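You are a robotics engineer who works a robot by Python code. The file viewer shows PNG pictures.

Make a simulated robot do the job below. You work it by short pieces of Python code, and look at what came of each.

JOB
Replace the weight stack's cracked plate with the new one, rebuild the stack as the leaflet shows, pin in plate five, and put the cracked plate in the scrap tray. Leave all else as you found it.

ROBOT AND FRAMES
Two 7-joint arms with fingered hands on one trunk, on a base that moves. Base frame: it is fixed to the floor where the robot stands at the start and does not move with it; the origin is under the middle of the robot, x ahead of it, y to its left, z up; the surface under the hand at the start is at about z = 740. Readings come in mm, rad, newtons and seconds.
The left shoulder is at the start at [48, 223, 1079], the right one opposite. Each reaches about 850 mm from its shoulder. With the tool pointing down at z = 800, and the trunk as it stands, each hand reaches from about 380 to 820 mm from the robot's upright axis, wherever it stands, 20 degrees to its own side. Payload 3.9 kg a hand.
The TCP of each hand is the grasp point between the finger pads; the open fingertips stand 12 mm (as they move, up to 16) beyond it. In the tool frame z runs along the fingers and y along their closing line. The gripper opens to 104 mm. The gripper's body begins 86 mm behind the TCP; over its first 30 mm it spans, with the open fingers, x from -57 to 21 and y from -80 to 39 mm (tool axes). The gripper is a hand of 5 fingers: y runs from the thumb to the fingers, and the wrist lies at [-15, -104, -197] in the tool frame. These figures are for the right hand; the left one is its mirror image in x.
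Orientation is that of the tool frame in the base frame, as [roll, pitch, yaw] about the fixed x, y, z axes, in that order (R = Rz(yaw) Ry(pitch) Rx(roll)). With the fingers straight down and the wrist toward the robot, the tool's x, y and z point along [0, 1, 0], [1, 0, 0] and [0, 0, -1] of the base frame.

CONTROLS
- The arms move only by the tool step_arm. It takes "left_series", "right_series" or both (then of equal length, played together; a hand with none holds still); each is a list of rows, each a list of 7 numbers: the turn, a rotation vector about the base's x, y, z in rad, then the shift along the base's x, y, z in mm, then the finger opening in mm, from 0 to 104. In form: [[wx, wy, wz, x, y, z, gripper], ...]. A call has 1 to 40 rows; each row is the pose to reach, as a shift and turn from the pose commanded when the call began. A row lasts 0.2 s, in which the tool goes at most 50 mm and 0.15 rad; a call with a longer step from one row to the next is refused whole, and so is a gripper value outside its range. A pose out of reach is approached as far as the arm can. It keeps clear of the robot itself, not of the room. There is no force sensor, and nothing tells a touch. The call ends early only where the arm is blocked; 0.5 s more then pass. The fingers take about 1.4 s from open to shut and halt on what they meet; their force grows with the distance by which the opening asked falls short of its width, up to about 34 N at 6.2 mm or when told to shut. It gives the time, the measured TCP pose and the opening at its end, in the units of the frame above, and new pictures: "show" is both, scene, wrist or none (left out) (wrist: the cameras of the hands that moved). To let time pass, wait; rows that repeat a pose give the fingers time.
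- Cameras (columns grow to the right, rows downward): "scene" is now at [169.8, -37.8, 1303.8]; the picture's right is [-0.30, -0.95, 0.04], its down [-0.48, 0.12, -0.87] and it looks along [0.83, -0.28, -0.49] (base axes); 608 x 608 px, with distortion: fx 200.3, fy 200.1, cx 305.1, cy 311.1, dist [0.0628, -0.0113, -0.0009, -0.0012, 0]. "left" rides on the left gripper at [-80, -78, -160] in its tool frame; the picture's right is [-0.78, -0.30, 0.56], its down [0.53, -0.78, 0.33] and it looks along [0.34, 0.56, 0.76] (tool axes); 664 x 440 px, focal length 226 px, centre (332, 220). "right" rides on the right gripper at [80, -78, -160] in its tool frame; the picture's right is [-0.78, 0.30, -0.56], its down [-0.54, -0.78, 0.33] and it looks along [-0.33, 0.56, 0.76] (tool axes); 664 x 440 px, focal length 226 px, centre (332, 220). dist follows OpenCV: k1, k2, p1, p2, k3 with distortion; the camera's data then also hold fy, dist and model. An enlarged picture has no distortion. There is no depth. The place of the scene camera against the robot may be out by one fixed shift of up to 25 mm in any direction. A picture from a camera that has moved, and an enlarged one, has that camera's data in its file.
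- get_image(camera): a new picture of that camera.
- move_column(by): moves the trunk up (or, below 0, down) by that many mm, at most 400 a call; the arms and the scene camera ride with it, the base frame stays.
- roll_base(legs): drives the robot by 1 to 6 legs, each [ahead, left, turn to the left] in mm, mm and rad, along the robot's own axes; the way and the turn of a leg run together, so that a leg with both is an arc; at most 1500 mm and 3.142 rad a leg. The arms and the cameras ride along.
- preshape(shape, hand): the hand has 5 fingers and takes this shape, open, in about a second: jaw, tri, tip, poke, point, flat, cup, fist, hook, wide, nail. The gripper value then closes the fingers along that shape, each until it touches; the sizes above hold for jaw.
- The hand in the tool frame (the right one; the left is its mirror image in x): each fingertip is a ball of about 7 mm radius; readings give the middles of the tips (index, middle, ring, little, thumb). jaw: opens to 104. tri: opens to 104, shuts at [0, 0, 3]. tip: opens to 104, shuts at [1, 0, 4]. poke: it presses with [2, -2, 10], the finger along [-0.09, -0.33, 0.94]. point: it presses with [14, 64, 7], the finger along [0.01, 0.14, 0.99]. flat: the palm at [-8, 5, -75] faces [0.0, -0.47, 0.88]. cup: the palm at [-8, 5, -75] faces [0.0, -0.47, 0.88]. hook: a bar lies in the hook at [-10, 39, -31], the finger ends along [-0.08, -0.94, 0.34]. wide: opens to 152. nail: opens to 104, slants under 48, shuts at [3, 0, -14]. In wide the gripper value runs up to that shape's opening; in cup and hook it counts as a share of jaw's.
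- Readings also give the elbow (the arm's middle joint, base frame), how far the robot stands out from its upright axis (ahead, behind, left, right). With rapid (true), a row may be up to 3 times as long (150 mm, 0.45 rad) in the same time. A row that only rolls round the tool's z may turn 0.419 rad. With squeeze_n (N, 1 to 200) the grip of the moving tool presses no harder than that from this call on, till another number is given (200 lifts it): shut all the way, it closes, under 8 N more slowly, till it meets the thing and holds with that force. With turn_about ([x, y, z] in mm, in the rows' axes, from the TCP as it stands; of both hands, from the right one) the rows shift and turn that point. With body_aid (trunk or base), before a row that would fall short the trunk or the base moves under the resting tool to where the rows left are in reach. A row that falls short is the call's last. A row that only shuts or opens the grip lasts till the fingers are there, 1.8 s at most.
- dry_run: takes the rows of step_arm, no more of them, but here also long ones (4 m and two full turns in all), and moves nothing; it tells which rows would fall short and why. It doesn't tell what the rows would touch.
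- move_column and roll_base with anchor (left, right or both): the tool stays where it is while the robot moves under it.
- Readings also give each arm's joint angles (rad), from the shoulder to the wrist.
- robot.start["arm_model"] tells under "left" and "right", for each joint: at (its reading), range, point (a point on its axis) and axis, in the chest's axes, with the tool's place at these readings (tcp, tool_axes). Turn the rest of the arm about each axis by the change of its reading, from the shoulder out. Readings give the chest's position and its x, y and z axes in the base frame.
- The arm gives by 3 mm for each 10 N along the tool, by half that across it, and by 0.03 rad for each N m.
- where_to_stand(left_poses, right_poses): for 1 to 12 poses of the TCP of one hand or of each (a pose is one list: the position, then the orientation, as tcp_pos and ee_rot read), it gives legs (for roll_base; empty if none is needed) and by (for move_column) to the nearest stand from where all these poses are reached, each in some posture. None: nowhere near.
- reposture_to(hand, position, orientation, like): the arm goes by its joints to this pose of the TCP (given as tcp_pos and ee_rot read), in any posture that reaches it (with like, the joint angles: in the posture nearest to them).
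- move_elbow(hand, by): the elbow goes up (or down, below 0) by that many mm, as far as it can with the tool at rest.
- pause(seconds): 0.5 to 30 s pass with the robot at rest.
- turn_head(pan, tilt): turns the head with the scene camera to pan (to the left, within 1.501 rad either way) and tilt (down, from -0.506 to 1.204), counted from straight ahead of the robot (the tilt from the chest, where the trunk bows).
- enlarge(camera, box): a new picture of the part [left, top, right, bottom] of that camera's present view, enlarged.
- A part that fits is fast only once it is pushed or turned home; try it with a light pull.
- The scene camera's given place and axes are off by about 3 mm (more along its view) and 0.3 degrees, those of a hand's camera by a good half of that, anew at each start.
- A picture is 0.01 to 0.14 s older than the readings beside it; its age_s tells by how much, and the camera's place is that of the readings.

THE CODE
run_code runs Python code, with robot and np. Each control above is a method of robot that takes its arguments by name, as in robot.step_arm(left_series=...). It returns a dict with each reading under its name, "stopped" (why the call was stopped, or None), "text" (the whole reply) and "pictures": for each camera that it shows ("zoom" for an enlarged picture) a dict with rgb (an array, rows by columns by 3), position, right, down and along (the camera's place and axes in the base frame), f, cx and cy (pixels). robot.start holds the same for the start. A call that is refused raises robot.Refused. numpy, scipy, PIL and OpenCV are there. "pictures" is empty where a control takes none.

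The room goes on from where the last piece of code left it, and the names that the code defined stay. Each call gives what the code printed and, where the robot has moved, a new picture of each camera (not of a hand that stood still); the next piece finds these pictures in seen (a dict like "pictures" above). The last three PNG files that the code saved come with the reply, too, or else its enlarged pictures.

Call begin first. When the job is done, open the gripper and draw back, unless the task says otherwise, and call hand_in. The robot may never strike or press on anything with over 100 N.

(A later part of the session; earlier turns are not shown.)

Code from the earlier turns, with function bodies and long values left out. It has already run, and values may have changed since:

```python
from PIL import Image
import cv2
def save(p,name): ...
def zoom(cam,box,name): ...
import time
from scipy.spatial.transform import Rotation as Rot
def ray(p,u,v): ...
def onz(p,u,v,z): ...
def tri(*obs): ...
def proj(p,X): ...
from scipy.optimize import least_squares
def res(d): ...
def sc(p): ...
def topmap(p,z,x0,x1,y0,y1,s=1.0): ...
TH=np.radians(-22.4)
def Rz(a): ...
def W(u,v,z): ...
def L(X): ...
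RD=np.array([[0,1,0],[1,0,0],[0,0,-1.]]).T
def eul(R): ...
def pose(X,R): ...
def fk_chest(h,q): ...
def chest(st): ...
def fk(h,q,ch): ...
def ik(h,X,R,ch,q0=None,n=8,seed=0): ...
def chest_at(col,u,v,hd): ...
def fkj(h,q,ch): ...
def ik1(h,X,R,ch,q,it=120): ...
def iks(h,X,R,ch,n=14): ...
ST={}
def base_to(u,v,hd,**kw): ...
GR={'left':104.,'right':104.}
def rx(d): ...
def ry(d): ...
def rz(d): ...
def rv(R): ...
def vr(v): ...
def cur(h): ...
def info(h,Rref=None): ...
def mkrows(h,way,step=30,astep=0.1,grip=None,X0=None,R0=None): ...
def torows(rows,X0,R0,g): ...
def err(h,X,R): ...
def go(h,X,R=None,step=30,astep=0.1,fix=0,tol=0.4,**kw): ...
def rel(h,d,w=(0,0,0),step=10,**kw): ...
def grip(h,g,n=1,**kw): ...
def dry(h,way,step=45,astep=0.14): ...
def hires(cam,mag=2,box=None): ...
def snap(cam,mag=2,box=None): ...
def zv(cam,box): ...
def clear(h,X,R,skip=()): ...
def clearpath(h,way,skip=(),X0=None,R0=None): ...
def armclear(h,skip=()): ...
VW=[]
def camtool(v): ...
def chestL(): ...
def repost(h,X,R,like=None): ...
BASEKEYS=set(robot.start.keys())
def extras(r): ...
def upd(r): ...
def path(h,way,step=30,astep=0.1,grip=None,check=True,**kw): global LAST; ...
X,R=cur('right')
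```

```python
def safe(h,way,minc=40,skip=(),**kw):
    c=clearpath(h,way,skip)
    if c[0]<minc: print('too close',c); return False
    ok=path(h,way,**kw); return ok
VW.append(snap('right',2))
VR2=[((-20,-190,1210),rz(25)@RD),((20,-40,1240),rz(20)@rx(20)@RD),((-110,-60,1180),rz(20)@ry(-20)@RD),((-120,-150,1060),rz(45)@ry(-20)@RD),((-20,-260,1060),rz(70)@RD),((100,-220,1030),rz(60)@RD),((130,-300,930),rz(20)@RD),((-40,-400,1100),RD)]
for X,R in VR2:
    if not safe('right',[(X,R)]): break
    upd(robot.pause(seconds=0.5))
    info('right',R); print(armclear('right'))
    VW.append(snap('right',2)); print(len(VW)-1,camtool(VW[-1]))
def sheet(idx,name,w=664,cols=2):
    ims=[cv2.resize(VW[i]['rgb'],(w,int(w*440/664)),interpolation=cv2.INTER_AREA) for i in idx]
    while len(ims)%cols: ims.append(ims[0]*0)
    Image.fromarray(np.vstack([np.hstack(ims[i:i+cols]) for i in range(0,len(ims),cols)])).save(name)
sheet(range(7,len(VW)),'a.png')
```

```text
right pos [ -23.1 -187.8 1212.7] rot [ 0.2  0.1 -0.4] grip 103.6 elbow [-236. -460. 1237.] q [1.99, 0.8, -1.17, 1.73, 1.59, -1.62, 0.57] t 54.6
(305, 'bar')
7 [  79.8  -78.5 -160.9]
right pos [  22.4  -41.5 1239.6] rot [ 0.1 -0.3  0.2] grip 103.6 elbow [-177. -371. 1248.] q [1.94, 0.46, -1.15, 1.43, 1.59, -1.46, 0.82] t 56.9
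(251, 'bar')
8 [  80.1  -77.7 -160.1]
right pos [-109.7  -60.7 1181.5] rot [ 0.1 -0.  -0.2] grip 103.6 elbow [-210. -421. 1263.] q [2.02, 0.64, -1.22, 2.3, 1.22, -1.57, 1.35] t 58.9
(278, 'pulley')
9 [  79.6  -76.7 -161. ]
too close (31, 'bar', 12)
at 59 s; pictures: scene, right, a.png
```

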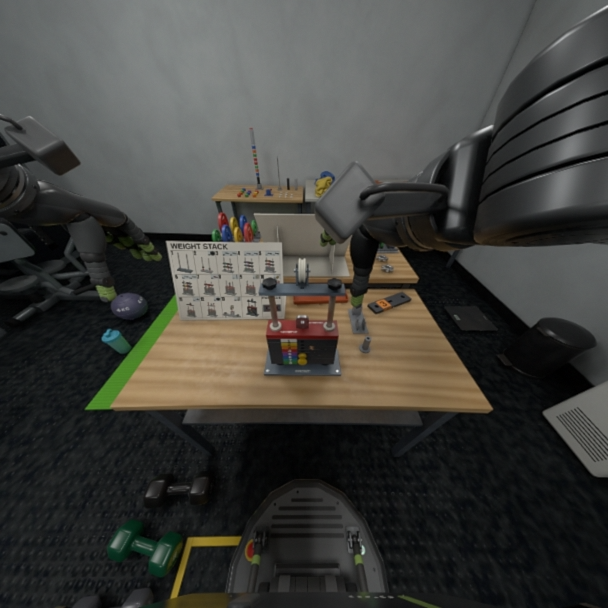

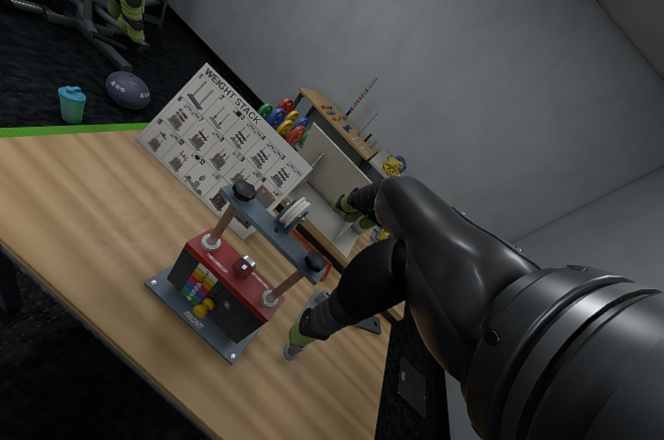

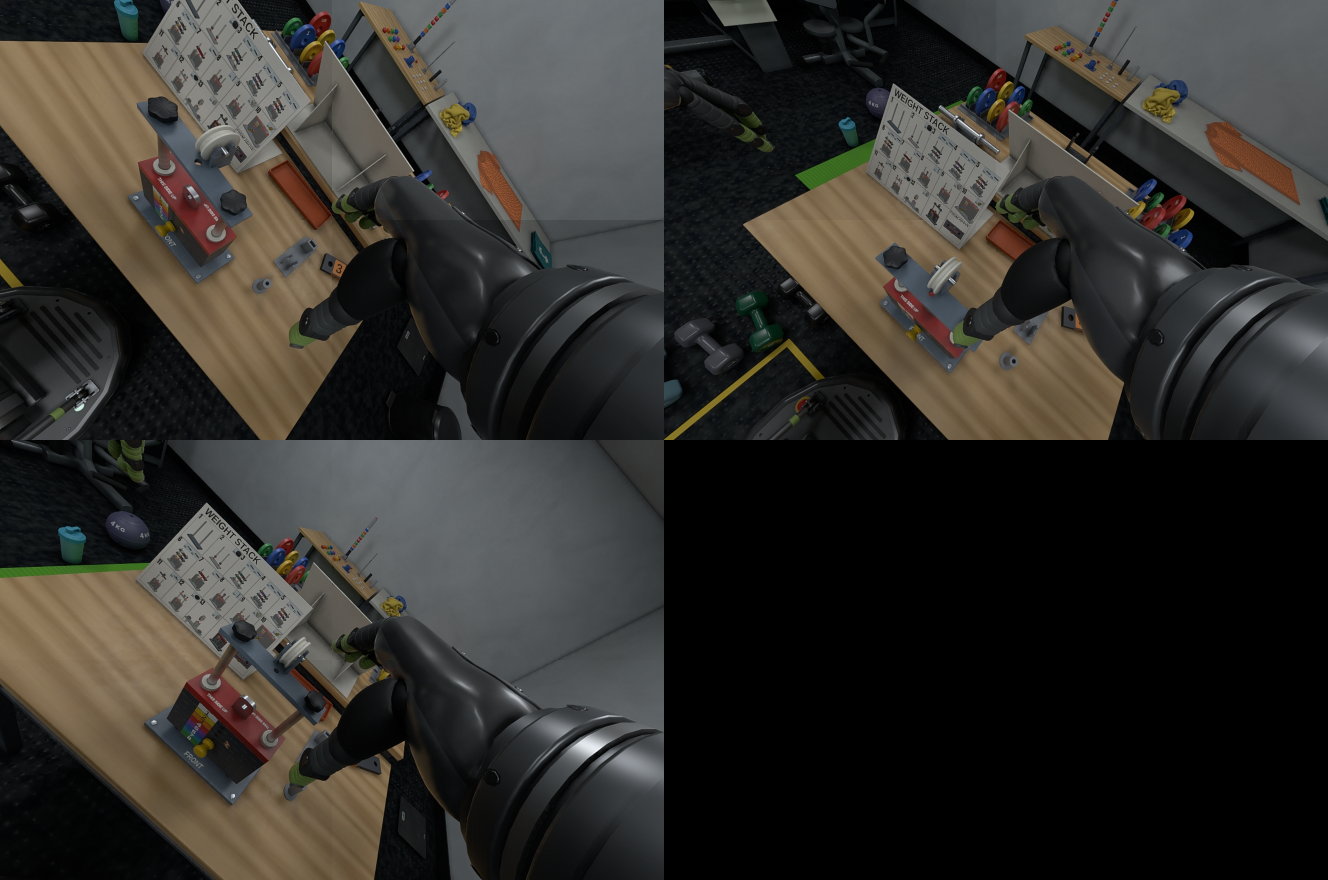

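```python
VR2=[((-110,-200,1170),rz(35)@ry(-15)@RD),((-100,-220,1040),rz(45)@ry(-20)@RD),((-20,-290,1060),rz(70)@RD),((100,-240,1030),rz(60)@RD),((130,-300,930),rz(20)@RD),((-40,-400,1100),RD)]
for i,(X,R) in enumerate(VR2):
    if not safe('right',[(X,R)]): break
    if i in(0,5): continue
    upd(robot.pause(seconds=0.5))
    info('right',R); print(armclear('right'))
    VW.append(snap('right',2)); print(len(VW)-1,camtool(VW[-1]))
n0=len(VW)
VL=[((-20,190,1210),rz(-25)@RD),((20,50,1240),rz(-20)@rx(-20)@RD),((-90,200,1180),rz(-35)@ry(-15)@RD),((-90,230,1040),rz(-45)@ry(-20)@RD),((-80,240,930),rz(-55)@ry(-25)@RD),((-20,290,1060),rz(-70)@RD),((-60,300,1100),RD)]
for i,(X,R) in enumerate(VL):
    if not safe('left',[(X,R)]): break
    upd(robot.pause(seconds=0.5))
    info('left',R); print(armclear('left'))
    VW.append(snap('left',2)); print(len(VW)-1,camtool(VW[-1]))
sheet(range(10,n0),'a.png'); sheet(range(n0,len(VW)),'b.png')
```

```text
right pos [ -98.7 -219.9 1040.2] rot [-0.1  0.1 -0.5] grip 103.6 elbow [-407. -570. 1148.] q [1.4, 1.47, -1.18, 2.36, 1.51, -0.72, 0.19] t 63.1
(268, 'bar')
10 [  80.6  -76.7 -162.2]
right pos [ -19.9 -290.3 1060.6] rot [0.4 0.3 0.1] grip 103.6 elbow [-295. -527. 1153.] q [1.59, 1.09, -1.19, 1.64, 1.98, -1.4, -0.64] t 65.4
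(284, 'bar')
11 [  80.4  -77.9 -160.8]
right pos [  99.2 -238.9 1029.2] rot [-0.3  0.3  0.2] grip 103.6 elbow [-209. -454. 1156.] q [1.63, 0.76, -1.3, 1.24, 1.82, -1.28, -0.58] t 67.8
(220, 'bar')
12 [  81.5  -76.6 -160.9]
right pos [ 129.  -299.6  926.7] rot [ 0.1 -0.5 -0.2] grip 103.6 elbow [-238. -483. 1124.] q [1.49, 0.88, -1.44, 1.39, 1.35, -0.94, 0.22] t 70.5
(197, 'bar')
13 [  79.2  -77.3 -161.7]
left pos [ -19.6  190.1 1210.3] rot [0.2 0.2 0.4] grip 103.4 elbow [-260.  441. 1230.] q [1.95, 0.87, -1.16, 1.71, 1.6, -1.6, 0.45] t 75.5
(302, 'bar')
14 [ -81.3  -78.6 -160. ]
left pos [  18.5   49.5 1241.1] rot [-0.1  0.1  0. ] grip 103.4 elbow [-203.  363. 1252.] q [1.94, 0.57, -1.16, 1.46, 1.66, -1.45, 0.74] t 77.7
(258, 'bar')
15 [ -80.3  -78.8 -157.9]
left pos [ -91.4  199.7 1178.8] rot [-0.1 -0.3 -0.3] grip 103.4 elbow [-356.  509. 1179.] q [1.78, 1.25, -1.03, 2.14, 1.7, -1.25, 0.36] t 80.2
(316, 'bar')
16 [ -79.9  -76.8 -159.2]
left pos [ -89.9  230.3 1040. ] rot [0.1 0.3 0.1] grip 103.4 elbow [-445.  528. 1153.] q [1.38, 1.54, -1.18, 2.22, 1.8, -0.71, -0.17] t 82.9
(271, 'bar')
17 [ -80.   -77.9 -158. ]
left pos [-76.2 239.2 929.5] rot [-0.2 -0.2  0.2] grip 103.4 elbow [-432.  527. 1133.] q [1.1, 1.49, -1.32, 2.02, 2.35, -0.48, -1.08] t 84.8
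(270, 'table')
18 [ -80.   -78.6 -159.4]
left pos [ -20.9  290.9 1061. ] rot [ 0.1  0.1 -0.1] grip 103.4 elbow [-313.  492. 1160.] q [1.62, 1.12, -1.23, 1.55, 2.01, -1.44, -0.77] t 86.9
(274, 'leaflet')
19 [ -82.2  -76.6 -158.8]
left pos [ -61.1  298.8 1100.8] rot [-0.  -0.1 -0.2] grip 103.4 elbow [-364.  510. 1178.] q [1.75, 1.28, -1.22, 2.08, 1.38, -1.51, 0.77] t 90.5
(276, 'bar')
20 [ -80.4  -76.4 -160.3]
at 91 s; pictures: scene, right, left, a.png, b.png
```

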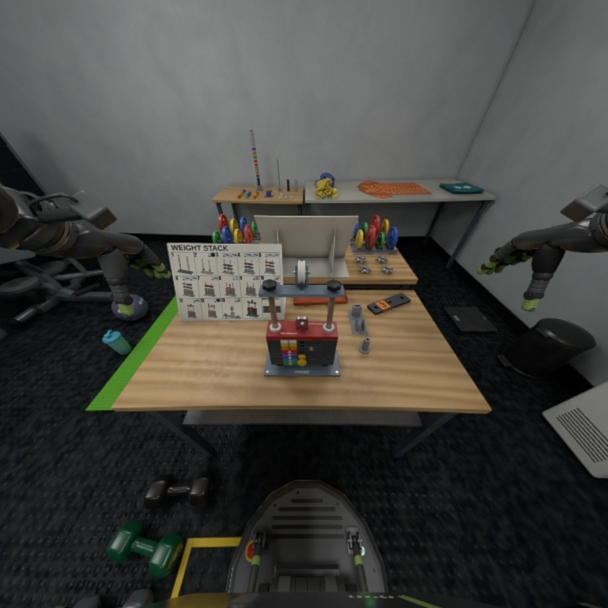

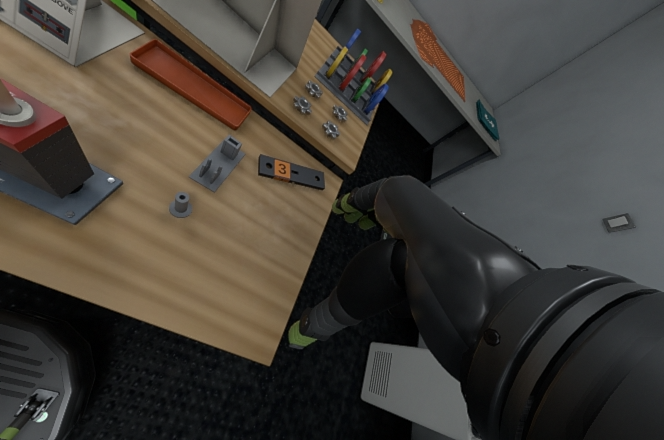

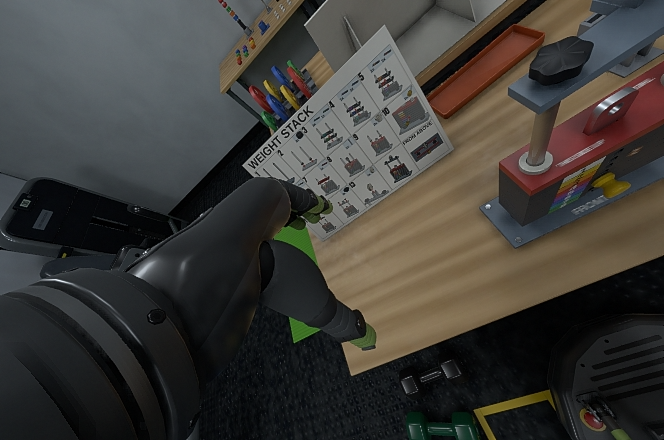

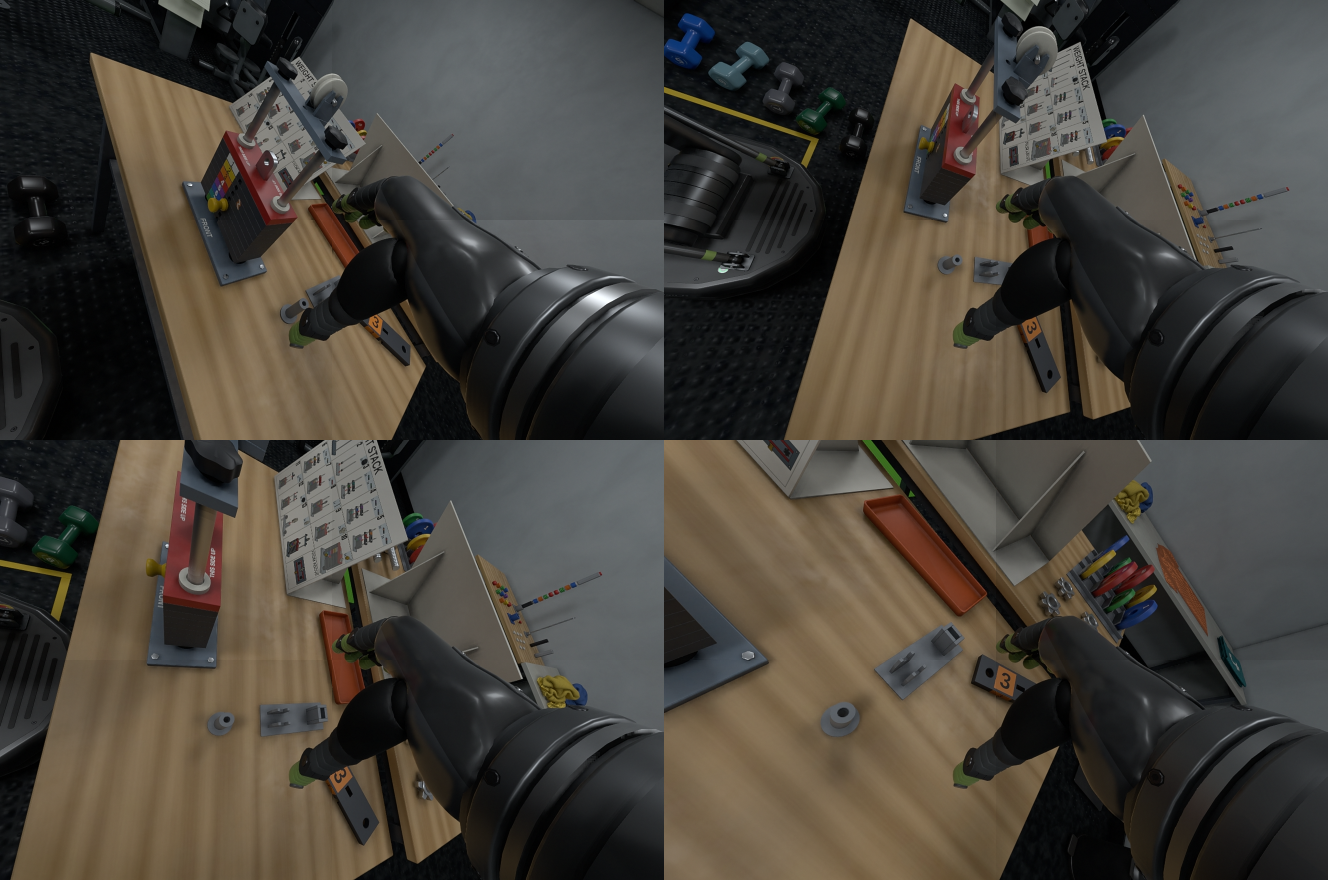

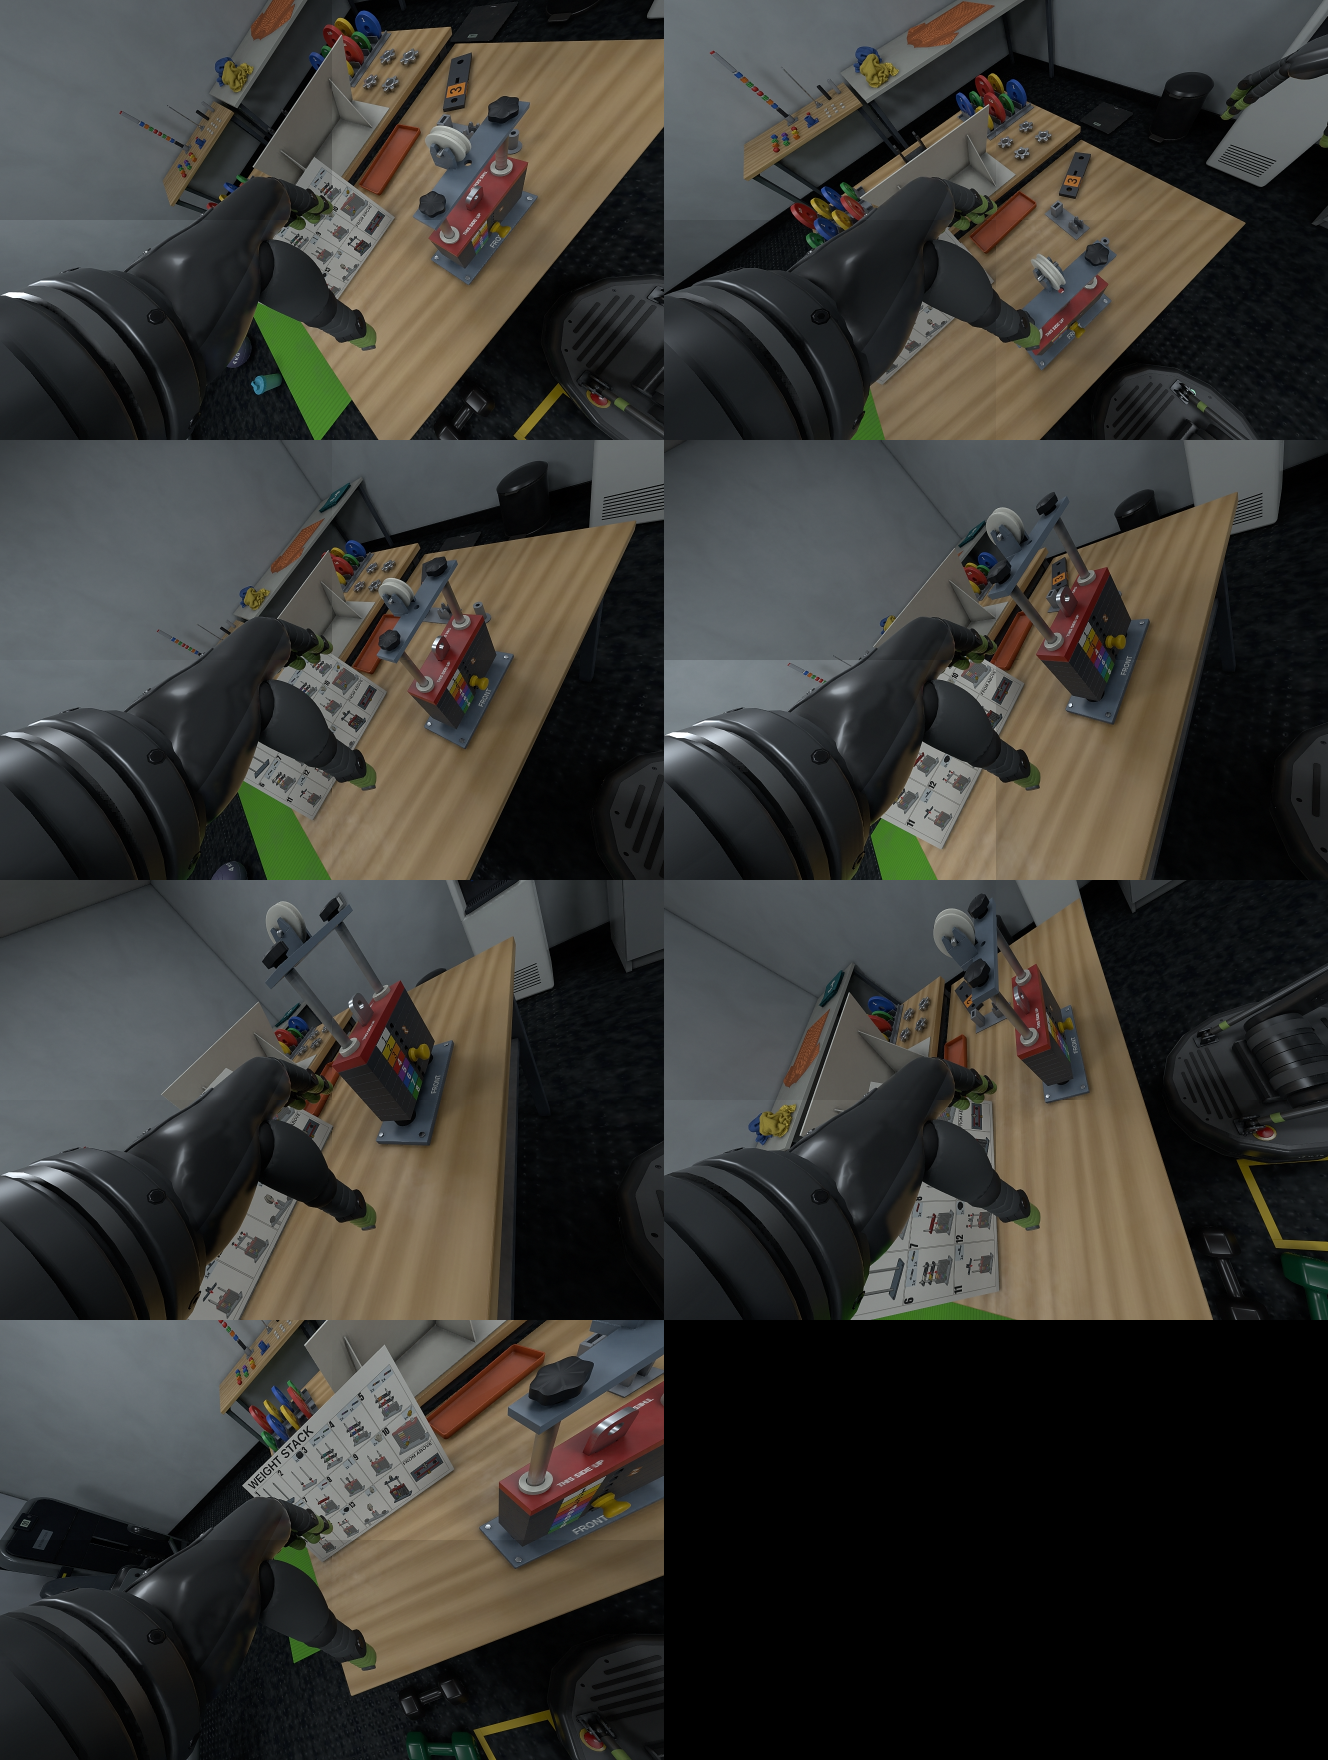

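```python
import pickle,os
from scipy.sparse import lil_matrix
from scipy.spatial import cKDTree
print(os.cpu_count())
handpoly=np.array([(325,200),(380,168),(420,170),(545,255),(664,275),(664,440),(455,440),(440,380),(400,315),(295,358),(280,330),(335,285),(345,245),(345,235)])*2
def hmask(cam):
    m=np.full((880,1328),255,np.uint8); cv2.fillPoly(m,[handpoly.astype(np.int32)],0)
    m[435:446,:]=0; m[:,659:670]=0
    return m if cam=='right' else m[:,::-1].copy()
sift=cv2.SIFT_create(nfeatures=5000,contrastThreshold=0.015,enable_precise_upscale=True)
for v in VW:
    g=cv2.cvtColor(v['rgb'],cv2.COLOR_RGB2GRAY)
    kp,de=sift.detectAndCompute(g,hmask(v['cam'])); de=np.sqrt(de/de.sum(1,keepdims=True))
    v['kp']=np.array([k.pt for k in kp]);v['de']=de.astype(np.float32); v['ks']=np.array([k.size for k in kp])
def rays(v,uv):
    uv=np.atleast_2d(np.array(uv,float)); d=np.c_[(uv[:,0]-v['cx'])/v['f'],(uv[:,1]-v['cy'])/v['f'],np.ones(len(uv))]@v['R'].T
    return d/np.linalg.norm(d,axis=1,keepdims=True)
def pj(v,X):
    c=(np.atleast_2d(np.array(X,float))-v['C'])@v['R']; return np.c_[v['cx']+v['f']*c[:,0]/c[:,2],v['cy']+v['f']*c[:,1]/c[:,2]]
def trg(obs):
    A=np.zeros((3,3));b=np.zeros(3);Ms=[]
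    for v,uv in obs:
        d=rays(v,uv)[0];M=np.eye(3)-np.outer(d,d);A+=M;b+=M@v['C'];Ms.append(M)
    X=np.linalg.solve(A,b); return X,np.array([np.linalg.norm(M@(X-v['C'])) for M,(v,uv) in zip(Ms,obs)])
bf=cv2.BFMatcher()
par={}
def find(a):
    while par.setdefault(a,a)!=a: a=par[a]
    return a
t=time.time();nm=0
for i in range(len(VW)):
    for j in range(i+1,len(VW)):
        a,b=VW[i],VW[j]
        m=bf.knnMatch(a['de'],b['de'],k=2); m=[(x.queryIdx,x.trainIdx) for x,y in m if x.distance<0.75*y.distance]
        if not m: continue
        m=np.array(m); da=rays(a,a['kp'][m[:,0]]);db=rays(b,b['kp'][m[:,1]]); bl=b['C']-a['C']
        n=np.cross(bl,da);n/=np.linalg.norm(n,axis=1,keepdims=True); e=np.abs((n*db).sum(1))
        for p,q in m[e<0.02]:
            nm+=1; par[find((i,p))]=find((j,q))
tr={}
for k in list(par): tr.setdefault(find(k),[]).append(k)
TR=[]
for o in tr.values():
    if len(o)<3 or len(set(i for i,_ in o))<len(o): continue
    ob=[(VW[i],VW[i]['kp'][p]) for i,p in o]; X,e=trg(ob)
    pe=[np.linalg.norm(pj(v,X)[0]-uv) for v,uv in ob]
    if max(pe)<9 and all(((X-v['C'])@v['R'])[2]>80 for v,_ in ob) and np.linalg.norm(X[:2])<3500: TR.append((X,[(i,VW[i]['kp'][p]) for i,p in o]))
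print(time.time()-t,nm,len(TR),np.bincount([i for _,o in TR for i,_ in o]))
print(np.percentile([np.linalg.norm(pj(VW[i],X)[0]-uv) for X,o in TR for i,uv in o],[25,50,75,95]))
```

```text
2
18.119239330291748 12075 1196 [264 355 295 109 197 154 178 494 424 311 156 204 253 166 255 227 178 116  61 151 368]
[0.6 1.  1.7 3.3]
at 91 s; pictures: none, as the robot has not moved
```

```python
np.set_printoptions(precision=2,suppress=True,linewidth=170)
def runBA(TR,sp=0.3,sr=0.05,verbose=True):
    nv=len(VW); oi=np.array([i for _,o in TR for i,_ in o]); op=np.array([k for k,(_,o) in enumerate(TR) for _ in o]); uv=np.array([u for _,o in TR for _,u in o])
    C0=np.array([v['C'] for v in VW]);R0=np.array([v['R'] for v in VW]);ci=np.array([0 if v['cam']=='right' else 1 for v in VW])
    F=np.array([v['f'] for v in VW]);CC=np.array([[v['cx'],v['cy']] for v in VW])
    X=np.array([X for X,_ in TR]); c=np.zeros(12+6*nv); nc=len(c)
    def poses(c):
        he=c[:12].reshape(2,6)[ci]; pv=c[12:].reshape(nv,6); d=he+pv
        return C0+np.einsum('nij,nj->ni',R0,d[:,:3]),R0@Rot.from_rotvec(np.radians(d[:,3:])).as_matrix()
    def res(c,X):
        C,R=poses(c); p=np.einsum('nji,nj->ni',R[oi],X[op]-C[oi]); return CC[oi]+F[oi,None]*p[:,:2]/p[:,2:]-uv
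    pri=np.r_[np.tile([1/3.]*3+[1/0.4]*3,2),np.tile([1/sp]*3+[1/sr]*3,nv)]
    for it in range(12):
        r=res(c,X); e=np.linalg.norm(r,axis=1); w=1/np.sqrt(1+(e/0.5)**2)/0.35
        Jc=np.zeros((len(r),2,nc))
        for k in range(6):
            dc=np.zeros(nc); dc[12+k::6]=1e-3; d=(res(c+dc,X)-r)/1e-3
            Jc[np.arange(len(r)),:,12+6*oi+k]=d; Jc[np.arange(len(r)),:,6*ci[oi]+k]=d
        Jx=np.stack([(res(c,X+np.eye(3)[k]*1e-3)-r)/1e-3 for k in range(3)],2)
        Jc*=w[:,None,None];Jx*=w[:,None,None];rw=r*w[:,None]
        J2=Jc.reshape(-1,nc); U=J2.T@J2+np.diag(pri**2); gc=J2.T@rw.ravel()+pri**2*c
        V=np.zeros((len(X),3,3));np.add.at(V,op,np.einsum('nai,naj->nij',Jx,Jx));V+=1e-8*np.eye(3)
        Wm=np.zeros((len(X),nc,3));np.add.at(Wm,op,np.einsum('nai,naj->nij',Jc,Jx))
        gx=np.zeros((len(X),3));np.add.at(gx,op,np.einsum('nai,na->ni',Jx,rw))
        Vi=np.linalg.inv(V);WV=Wm@Vi
        S=U-np.einsum('pik,pjk->ij',WV,Wm,optimize=True); dc=-np.linalg.solve(S,gc-np.einsum('pik,pk->i',WV,gx))
        dx=-np.einsum('pij,pj->pi',Vi,gx+np.einsum('pik,i->pk',Wm,dc)); c+=dc;X=X+dx
    e=np.linalg.norm(res(c,X),axis=1); sd=np.sqrt(np.diag(np.linalg.inv(S)))
    if verbose: print('res pct',np.percentile(e,[25,50,75,95]));print(c[:12].reshape(2,6),'\nsd',sd[:12].reshape(2,6)); print('perview rms',c[12:].reshape(nv,6).std(0))
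    return c,X,e,poses(c),op
c1,X1,e1,_,op=runBA(TR,0.02,0.003)
c2,X2,e2,PO,op=runBA(TR,0.6,0.15)
print(c2[12:].reshape(-1,6))
```

```text
res pct [0.19 0.44 1.09 3.22]
[[-0.9   1.85 -0.79  0.04  0.01 -0.1 ]
 [-0.84  0.14 -0.78  0.04  0.02 -0.05]] 
sd [[0.11 0.09 0.09 0.01 0.01 0.01]
 [0.11 0.11 0.1  0.01 0.01 0.01]]
perview rms [0.04 0.03 0.02 0.01 0.01 0.  ]
res pct [0.12 0.22 0.53 2.74]
[[-0.89  1.73 -0.45 -0.06  0.08 -0.07]
 [-1.35  0.01 -0.53  0.15  0.06 -0.06]] 
sd [[0.52 0.48 0.57 0.06 0.06 0.06]
 [0.57 0.49 0.65 0.07 0.07 0.07]]
perview rms [0.44 0.7  0.53 0.06 0.05 0.06]
[[-0.26 -0.37  0.71  0.08  0.02 -0.04]
 [-0.6  -0.44  0.04  0.04  0.03  0.01]
 [-0.04  0.86 -0.36 -0.05 -0.05  0.04]
 [-0.45 -0.07 -0.17 -0.1  -0.03 -0.05]
 [-0.02 -1.75  1.46  0.02  0.04 -0.03]
 [ 0.34  1.11 -0.56  0.08  0.04 -0.02]
 [-0.55  0.41 -0.35 -0.09  0.02 -0.02]
 [ 0.43 -0.17  0.16  0.01  0.02 -0.06]
 [ 0.29 -0.1  -0.45  0.08  0.08 -0.06]
 [ 0.03  0.28 -0.5   0.05 -0.07  0.06]
 [-0.49  0.74  0.04 -0.04  0.    0.01]
 [-0.28 -0.7   0.72 -0.06 -0.02  0.12]
 [ 0.59  0.2  -0.03  0.02 -0.    0.11]
 [ 0.37 -0.36 -0.68  0.   -0.04 -0.07]
 [ 0.43 -0.22  0.89 -0.04 -0.06  0.05]
 [-0.29 -0.57 -0.03 -0.08  0.06  0.02]
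 [-0.37 -0.17 -0.46 -0.05 -0.02 -0.08]
 [ 0.4  -0.41 -0.32  0.03 -0.11  0.03]
 [ 0.14 -0.5  -0.26  0.09  0.05  0.04]
 [-0.69  1.    0.28  0.01 -0.01  0.  ]
 [ 0.92  1.3  -0.16  0.02  0.07 -0.06]]
at 91 s; pictures: none, as the robot has not moved
```

```python
keep=[k for k in range(len(TR)) if e2[op==k].max()<1.2]
TR2=[(X2[k],TR[k][1]) for k in keep]; print(len(TR2))
c3,X3,e3,PO,op3=runBA(TR2,0.55,0.065)
HE={'right':c3[:6],'left':c3[6:12]}
for i,v in enumerate(VW):
    v.setdefault('Cg',v['C'].copy());v.setdefault('Rg',v['R'].copy())
    v['C']=PO[0][i];v['R']=PO[1][i]
CT={}
for h in('right','left'):
    vs=[v for v in VW if v['cam']==h]
    ts=np.array([v['tcp'][1].T@(v['C']-v['tcp'][0]) for v in vs]); Rs=Rot.from_matrix([v['tcp'][1].T@v['R'] for v in vs]); Rm=Rs.mean()
    CT[h]=(ts.mean(0),Rm.as_matrix()); print(h,ts.mean(0),ts.std(0),np.degrees((Rs*Rm.inv()).as_rotvec()).std(0))
    d=np.array([v['C']-v['R']@CT[h][1].T@CT[h][0]-v['tcp'][0] for v in vs]); print(' tcp from cam - reading',d.mean(0),d.std(0))
MAPX=np.array([X3[k] for k,(X,o) in enumerate(TR2) for _ in o])
MAPD=np.array([VW[i]['de'][np.argmin(np.abs(VW[i]['kp']-uv).sum(1))] for X,o in TR2 for i,uv in o])
MAPI=np.array([k for k,(X,o) in enumerate(TR2) for _ in o])
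def up(v,X,half=60,n=440,upv=(0,0,1)):
    "virtual upright view centred on X"
    a=np.array(X,float)-v['C'];D=np.linalg.norm(a);a/=D; r=np.cross(a,upv);r/=np.linalg.norm(r);d=np.cross(a,r)
    w=dict(C=v['C'],R=np.stack([r,d,a],1),f=n/2*D/half,cx=(n-1)/2,cy=(n-1)/2,cam=v['cam'])
    K=lambda v:np.array([[v['f'],0,v['cx']],[0,v['f'],v['cy']],[0,0,1]])
    H=K(v)@v['R'].T@w['R']@np.linalg.inv(K(w))
    w['rgb']=cv2.warpPerspective(v['rgb'],H,(n,n),flags=cv2.INTER_CUBIC|cv2.WARP_INVERSE_MAP); return w
def bright(im,g=0.7): return (255*(im/255.)**g).astype(np.uint8)
def tile(ims,name,cols=3,g=0.75):
    ims=[i['rgb'] if isinstance(i,dict) else i for i in ims]
    while len(ims)%cols: ims.append(ims[0]*0)
    Image.fromarray(bright(np.vstack([np.hstack(ims[i:i+cols]) for i in range(0,len(ims),cols)]),g)).save(name)
U=[up(VW[i],(0,0,940),215,660) for i in (3,18,9,12)]
tile(U,'a.png',2)
```

```text
817
res pct [0.1  0.17 0.29 0.74]
[[-0.85  1.87 -0.33 -0.03  0.06 -0.05]
 [-1.49 -0.02 -0.58  0.13  0.04 -0.06]] 
sd [[0.47 0.44 0.53 0.04 0.04 0.04]
 [0.52 0.45 0.59 0.04 0.04 0.04]]
perview rms [0.43 0.7  0.49 0.05 0.04 0.05]
right [  79.89  -79.46 -160.34] [0.67 0.57 0.72] [0.05 0.07 0.04]
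 tcp from cam - reading [-0.21  0.05  0.03] [0.42 0.7  0.74]
left [ -79.55  -77.57 -160.33] [0.47 0.53 0.61] [0.03 0.09 0.06]
 tcp from cam - reading [-0.1  -0.04 -0.02] [0.53 0.45 0.57]
at 91 s; pictures: a.png
```

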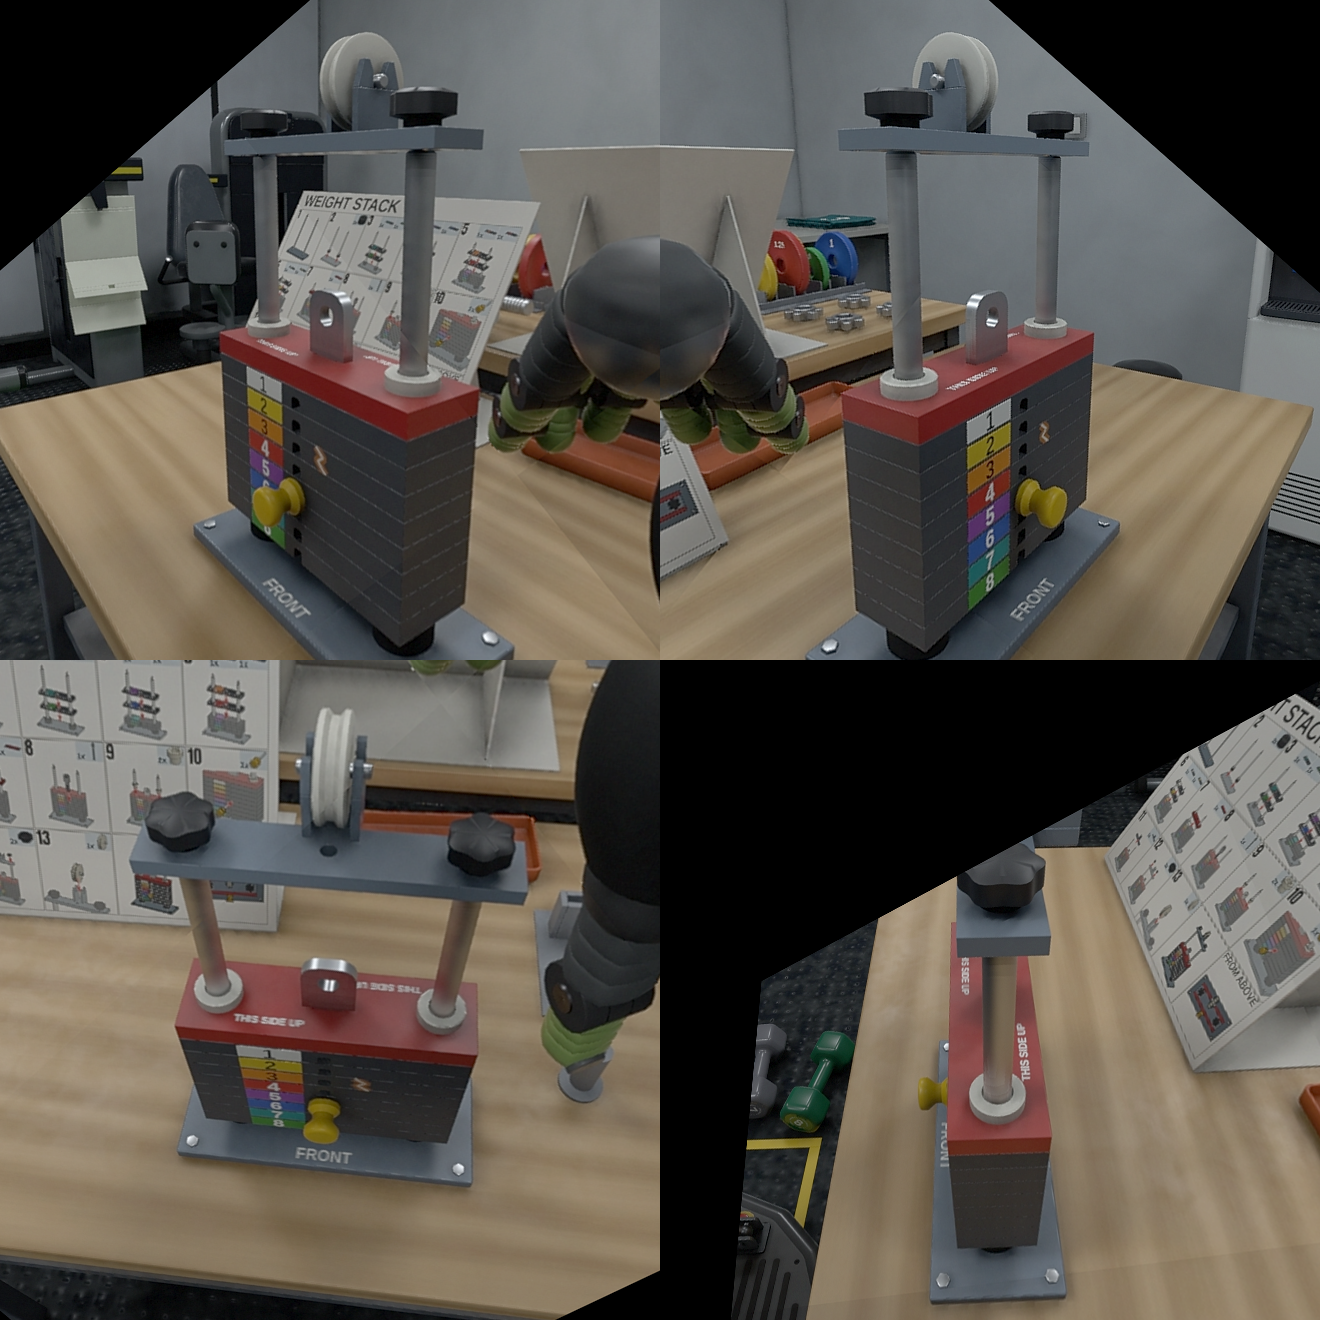

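```python
np.set_printoptions(precision=1,suppress=True,linewidth=170)
a,b,c,d=U
for n,o in dict(redFL=[(a,(219,333)),(b,(258,405)),(c,(176,364))],redFR=[(a,(408,401)),(b,(433,335)),(c,(477,380)),(d,(289,475))],redBR=[(a,(478,386)),(c,(476,323)),(d,(391,478))],
  redFRb=[(a,(408,440)),(c,(474,398)),(d,(291,491))],botFR=[(a,(401,649)),(c,(447,483)),(d,(297,584))],barFR=[(a,(433,127)),(b,(429,141)),(c,(527,233)),(d,(297,274))],barFRb=[(a,(433,149)),(c,(522,245)),(d,(299,292))],
  barBR=[(a,(483,130)),(d,(390,277)),(c,(526,182))],barFL=[(a,(224,141)),(b,(233,129)),(c,(130,199))],axR=[(a,(381,80)),(c,(372,110))],axL=[(b,(275,82)),(c,(297,104))],pultop=[(a,(362,33)),(b,(295,32)),(c,(336,50))],
  knobR=[(a,(426,88)),(c,(481,176)),(b,(391,112))],knobL=[(a,(265,111)),(c,(181,154)),(b,(238,88))],pin=[(a,(266,507)),(b,(391,507)),(c,(321,469))],eye=[(a,(327,319)),(b,(332,318)),(c,(329,325))],
  baseFR=[(c,(471,519)),(d,(271,636))],baseFL=[(c,(178,490)),(a,(193,526))]).items(): print(n,*trg(o))
from scipy.ndimage import map_coordinates,gaussian_filter
def Rp(yaw=0,rxx=0,ryy=0): return rz(yaw)@ry(ryy)@rx(rxx)
def e_box(c,s,R=np.eye(3),edges=None,n=14):
    "returns f(view)->(points,tangents,visible)"
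    c=np.array(c,float);h=np.array(s,float)/2
    def f(v):
        P=[];T=[];V=[];cl=R.T@(v['C']-c); t=np.linspace(-.88,.88,n)
        for ax in range(3):
            b,d=[k for k in range(3) if k!=ax]
            for sb in(-1,1):
                for sd in(-1,1):
                    sg=[0,0,0];sg[b]=sb;sg[d]=sd
                    if edges is not None and not edges(*sg): continue
                    p=np.zeros((n,3));p[:,ax]=t*h[ax];p[:,b]=sb*h[b];p[:,d]=sd*h[d]
                    P.append(c+p@R.T);T.append(np.tile(R[:,ax],(n,1)));V.append(np.full(n,(sb*cl[b]>h[b]) or (sd*cl[d]>h[d])))
        return np.vstack(P),np.vstack(T),np.concatenate(V)
    return f
def e_circ(c,r,ax=(0,0,1),mode='top',n=32):
    "mode top: rim of a face whose normal is ax; near: only the side toward the camera; hole: only if face is seen"
    c=np.array(c,float);ax=np.array(ax,float);ax/=np.linalg.norm(ax)
    e1=np.cross(ax,[0.3,0.5,0.81]);e1/=np.linalg.norm(e1);e2=np.cross(ax,e1);t=np.arange(n)*2*np.pi/n
    N=np.outer(np.cos(t),e1)+np.outer(np.sin(t),e2)
    def f(v):
        P=c+r*N; near=((v['C']-P)*N).sum(1)>0; face=(v['C']-c)@ax>0
        V={'top':near|face,'near':near,'hole':np.full(n,face)}[mode]
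        return P,np.cross(ax,N),V
    return f
def e_cyl(p0,p1,r,n=14):
    p0=np.array(p0,float);p1=np.array(p1,float);ax=(p1-p0)/np.linalg.norm(p1-p0)
    def f(v):
        w=v['C']-p0;w=w-ax*(w@ax);D=np.linalg.norm(w);w/=D;s=np.cross(ax,w);ca=min(r/D,.99);sa=np.sqrt(1-ca*ca)
        B=p0+np.outer(np.linspace(0,1,n),p1-p0)
        return np.vstack([B+r*(ca*w+sa*s),B+r*(ca*w-sa*s)]),np.tile(ax,(2*n,1)),np.ones(2*n,bool)
    return f
def e_line(p0,p1,n=14):
    p0=np.array(p0,float);p1=np.array(p1,float)
    return lambda v:(p0+np.outer(np.linspace(0.05,.95,n),p1-p0),np.tile((p1-p0)/np.linalg.norm(p1-p0),(n,1)),np.ones(n,bool))
def evalm(m,v):
    o=[f(v) for f in m]; return [np.concatenate([x[k] for x in o]) for k in range(3)]
def occl(v,P,boxes):
    hid=np.zeros(len(P),bool); d=v['C']-P
    for b in boxes:
        b=np.array(b,float)
        with np.errstate(divide='ignore',invalid='ignore'):
            t0=(b[:,0]-P)/d;t1=(b[:,1]-P)/d
        lo=np.minimum(t0,t1).max(1);hi=np.maximum(t0,t1).min(1); hid|=(hi>lo)&(hi>0.004)&(lo<1)
    return hid
def fit(model,p0,views,search=(3,1.5,1.0),occ=(),prior=None,thr=3.0,quiet=False):
    "search in mm"
    names=list(p0);x=np.array([p0[k] for k in names],float);x0=x.copy()
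    pr=np.array([1/(prior or {}).get(k,20.) for k in names])
    for v in views:
        if 'sm' not in v: v['sm']=cv2.GaussianBlur((255*(v['rgb']/255.)**0.7).astype(np.float32),(0,0),0.8)
    for sr in search:
        m=model(**dict(zip(names,x))); D=[]
        for v in views:
            P,T,V=evalm(m,v); dep=((P-v['C'])@v['R'])[:,2]; uv=pj(v,P); t=pj(v,P+T*0.1)-uv; t/=np.linalg.norm(t,axis=1,keepdims=True)+1e-12; nr=np.c_[-t[:,1],t[:,0]]
            H,Wd=v['rgb'].shape[:2]; V=V&(dep>20)&(uv[:,0]>5)&(uv[:,0]<Wd-5)&(uv[:,1]>5)&(uv[:,1]<H-5)&~occl(v,P,occ)
            if v.get('mask') is not None: V&=v['mask'][np.clip(uv[:,1].astype(int),0,H-1),np.clip(uv[:,0].astype(int),0,Wd-1)]>0
            idx=np.nonzero(V)[0]
            if len(idx)==0: continue
            ppm=v['f']/np.median(dep[idx]); rp=max(2.0,sr*ppm); s=np.arange(-rp-1,rp+1.01,0.5)
            prof=0
            for k in(-1.5,0,1.5):
                Q=uv[idx,None]+nr[idx,None]*s[None,:,None]+k*t[idx,None]
                prof=prof+cv2.remap(v['sm'],Q[...,0].astype(np.float32),Q[...,1].astype(np.float32),cv2.INTER_LINEAR)/3
            g=np.linalg.norm(prof[:,2:]-prof[:,:-2],axis=2); s=s[1:-1]
            pk=np.zeros_like(g); pk[:,1:-1]=np.where((g[:,1:-1]>=g[:,:-2])&(g[:,1:-1]>g[:,2:]),g[:,1:-1],0)
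            j=(np.sqrt(pk)*np.exp(-0.5*(s/rp)**2)).argmax(1); j=np.clip(j,1,len(s)-2); ii=np.arange(len(j))
            ok=pk[ii,j]>thr; off=s[j]+0.5*0.5*(g[ii,j-1]-g[ii,j+1])/np.minimum(g[ii,j-1]-2*g[ii,j]+g[ii,j+1],-1e-6)
            idx=idx[ok]; D.append((v,idx,uv[idx]+nr[idx]*off[ok,None],nr[idx],dep[idx]/v['f']))
        def res(x):
            m=model(**dict(zip(names,x)))
            return np.concatenate([((pj(v,evalm(m,v)[0][idx])-q)*nr).sum(1)*sc_ for v,idx,q,nr,sc_ in D]+[(x-x0)*pr*0.3])
        s=least_squares(res,x,loss='cauchy',f_scale=max(0.25,sr/5),diff_step=None,max_nfev=15); x=s.x
    r=s.fun[:-len(x)]; out=dict(zip(names,map(float,x)))
    if not quiet: print({k:round(a,2) for k,a in out.items()},'n',len(r),'med %.2f'%np.median(np.abs(r)),'inl %.2f'%np.mean(np.abs(r)<0.5))
    return out
def over(v,m,X,half=60,n=440,occ=(),col=(0,255,0),upv=(0,0,1)):
    w=up(v,X,half,n,upv); P,T,V=evalm(m,w); V=V&~occl(w,P,occ); im=w['rgb'].copy()
    for u in pj(w,P[V]): cv2.circle(im,(int(round(u[0]*8)),int(round(u[1]*8))),8,col,-1,cv2.LINE_AA,3)
    w=dict(w);w['rgb']=im; return w
for v in VW: v['mask']=hmask(v['cam']); v['mask']=cv2.morphologyEx(v['mask'],cv2.MORPH_CLOSE,np.ones((15,15),np.uint8))
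```

```text
redFL [-27.7  98.3 923.7] [2.7 2.7 0.1]
redFR [-23.9 -96.9 923.9] [2.5 6.  5.5 1.5]
redBR [ 30.1 -98.6 921.9] [1.  0.5 1.2]
redFRb [-24.  -98.1 907.3] [2.  2.5 1.2]
botFR [-26.5 -98.4 778. ] [1.8 0.7 2.4]
barFR [ -16.2  -98.2 1060.3] [0.3 0.3 0.6 1.1]
barFRb [ -15.4  -97.8 1050.9] [0.6 0.8 1.1]
barBR [  19.2  -99.4 1060.1] [0.5 0.2 0.4]
barFL [ -16.9   99.3 1059.8] [0.4 1.  0.9]
axR [  25.4  -17.6 1092.2] [0.7 0.7]
axL [  26.7   18.9 1091.2] [1. 1.]
pultop [  26.2    0.3 1121. ] [1.3 1.1 2. ]
knobR [   1.5  -74.4 1079.1] [1.7 1.6 0.2]
knobL [   1.2   74.4 1079. ] [0.7 1.6 1.2]
pin [-50.    1.2 828.8] [1.3 0.3 1.5]
eye [ -2.   -0.  947.7] [0.3 0.3 0.1]
baseFR [ -45.8 -122.3  755.4] [0.3 0.3]
baseFL [-47.9 123.9 751.1] [0.8 0.8]
at 91 s; pictures: none, as the robot has not moved
```

```python
SV=[VW[i] for i in (0,1,2,3,4,7,9,10,11,12,14,16,17,18,19,20)]
OC=[((-25,28),(-97,97),(779,922)),((-15,18),(-97,97),(1051.5,1059))]
def m_rods(uL,vL,uR,vR,r): return [e_cyl((uL,vL,945),(uL,vL,1045),r),e_cyl((uR,vR,945),(uR,vR,1045),r)]
pr=fit(m_rods,dict(uL=1.3,vL=74,uR=1.5,vR=-74,r=8),SV,occ=OC)
def m_red(u,v,z,yaw,w,l,t): return [e_box((u,v,z-t/2),(w,l,t),rz(yaw))]
pred=fit(m_red,dict(u=1.3,v=0,z=923,yaw=0,w=55,l=197,t=16),SV,occ=OC)
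def m_bar(u,v,z,yaw,w,l,t): return [e_box((u,v,z-t/2),(w,l,t),rz(yaw))]
pbar=fit(m_bar,dict(u=1.3,v=0,z=1060,yaw=0,w=36,l=197,t=10),SV,occ=OC)
def m_st(u,v,z,yaw,w,l): return [e_box((u,v,(z+905)/2),(w,l,905-z),rz(yaw),edges=lambda a,b,c:c<=0)]
pst=fit(m_st,dict(u=1.3,v=0,z=778,yaw=0,w=55,l=197),SV,occ=OC)
def m_bu(uL,vL,uR,vR,r,z,ri): return [e_circ((u,v,z),r) for u,v in((uL,vL),(uR,vR))]+[e_circ((u,v,z),ri,mode='near') for u,v in((uL,vL),(uR,vR))]+[e_circ((u,v,pred['z']),r,mode='near') for u,v in((uL,vL),(uR,vR))]
pbu=fit(m_bu,dict(uL=1.3,vL=74,uR=1.5,vR=-74,r=16,z=930,ri=9.5),SV,occ=OC)
m=m_rods(**pr)+m_red(**pred)+m_bar(**pbar)+m_st(**pst)+m_bu(**pbu)
tile([over(VW[3],m,(0,-60,930),80,660,OC),over(VW[12],m,(0,-60,930),80,660,OC),over(VW[18],m,(0,0,1050),110,660,OC),over(VW[18],m,(0,0,850),110,660,OC)],'a.png',2)
```

```text
{'uL': 1.39, 'vL': 75.84, 'uR': 1.87, 'vR': -74.02, 'r': 7.87} n 630 med 0.13 inl 0.93
{'u': 1.58, 'v': 0.93, 'z': 921.08, 'yaw': 0.18, 'w': 57.46, 'l': 199.3, 't': 16.32} n 1721 med 0.15 inl 0.90
{'u': 1.54, 'v': 0.92, 'z': 1060.15, 'yaw': 0.2, 'w': 35.7, 'l': 199.57, 't': 9.55} n 1488 med 0.14 inl 0.86
{'u': 1.58, 'v': 1.0, 'z': 777.61, 'yaw': 0.17, 'w': 57.19, 'l': 199.33} n 990 med 0.15 inl 0.91
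{'uL': 1.39, 'vL': 75.9, 'uR': 1.88, 'vR': -73.94, 'r': 15.94, 'z': 929.54, 'ri': 8.52} n 1657 med 0.19 inl 0.88
at 91 s; pictures: a.png
```

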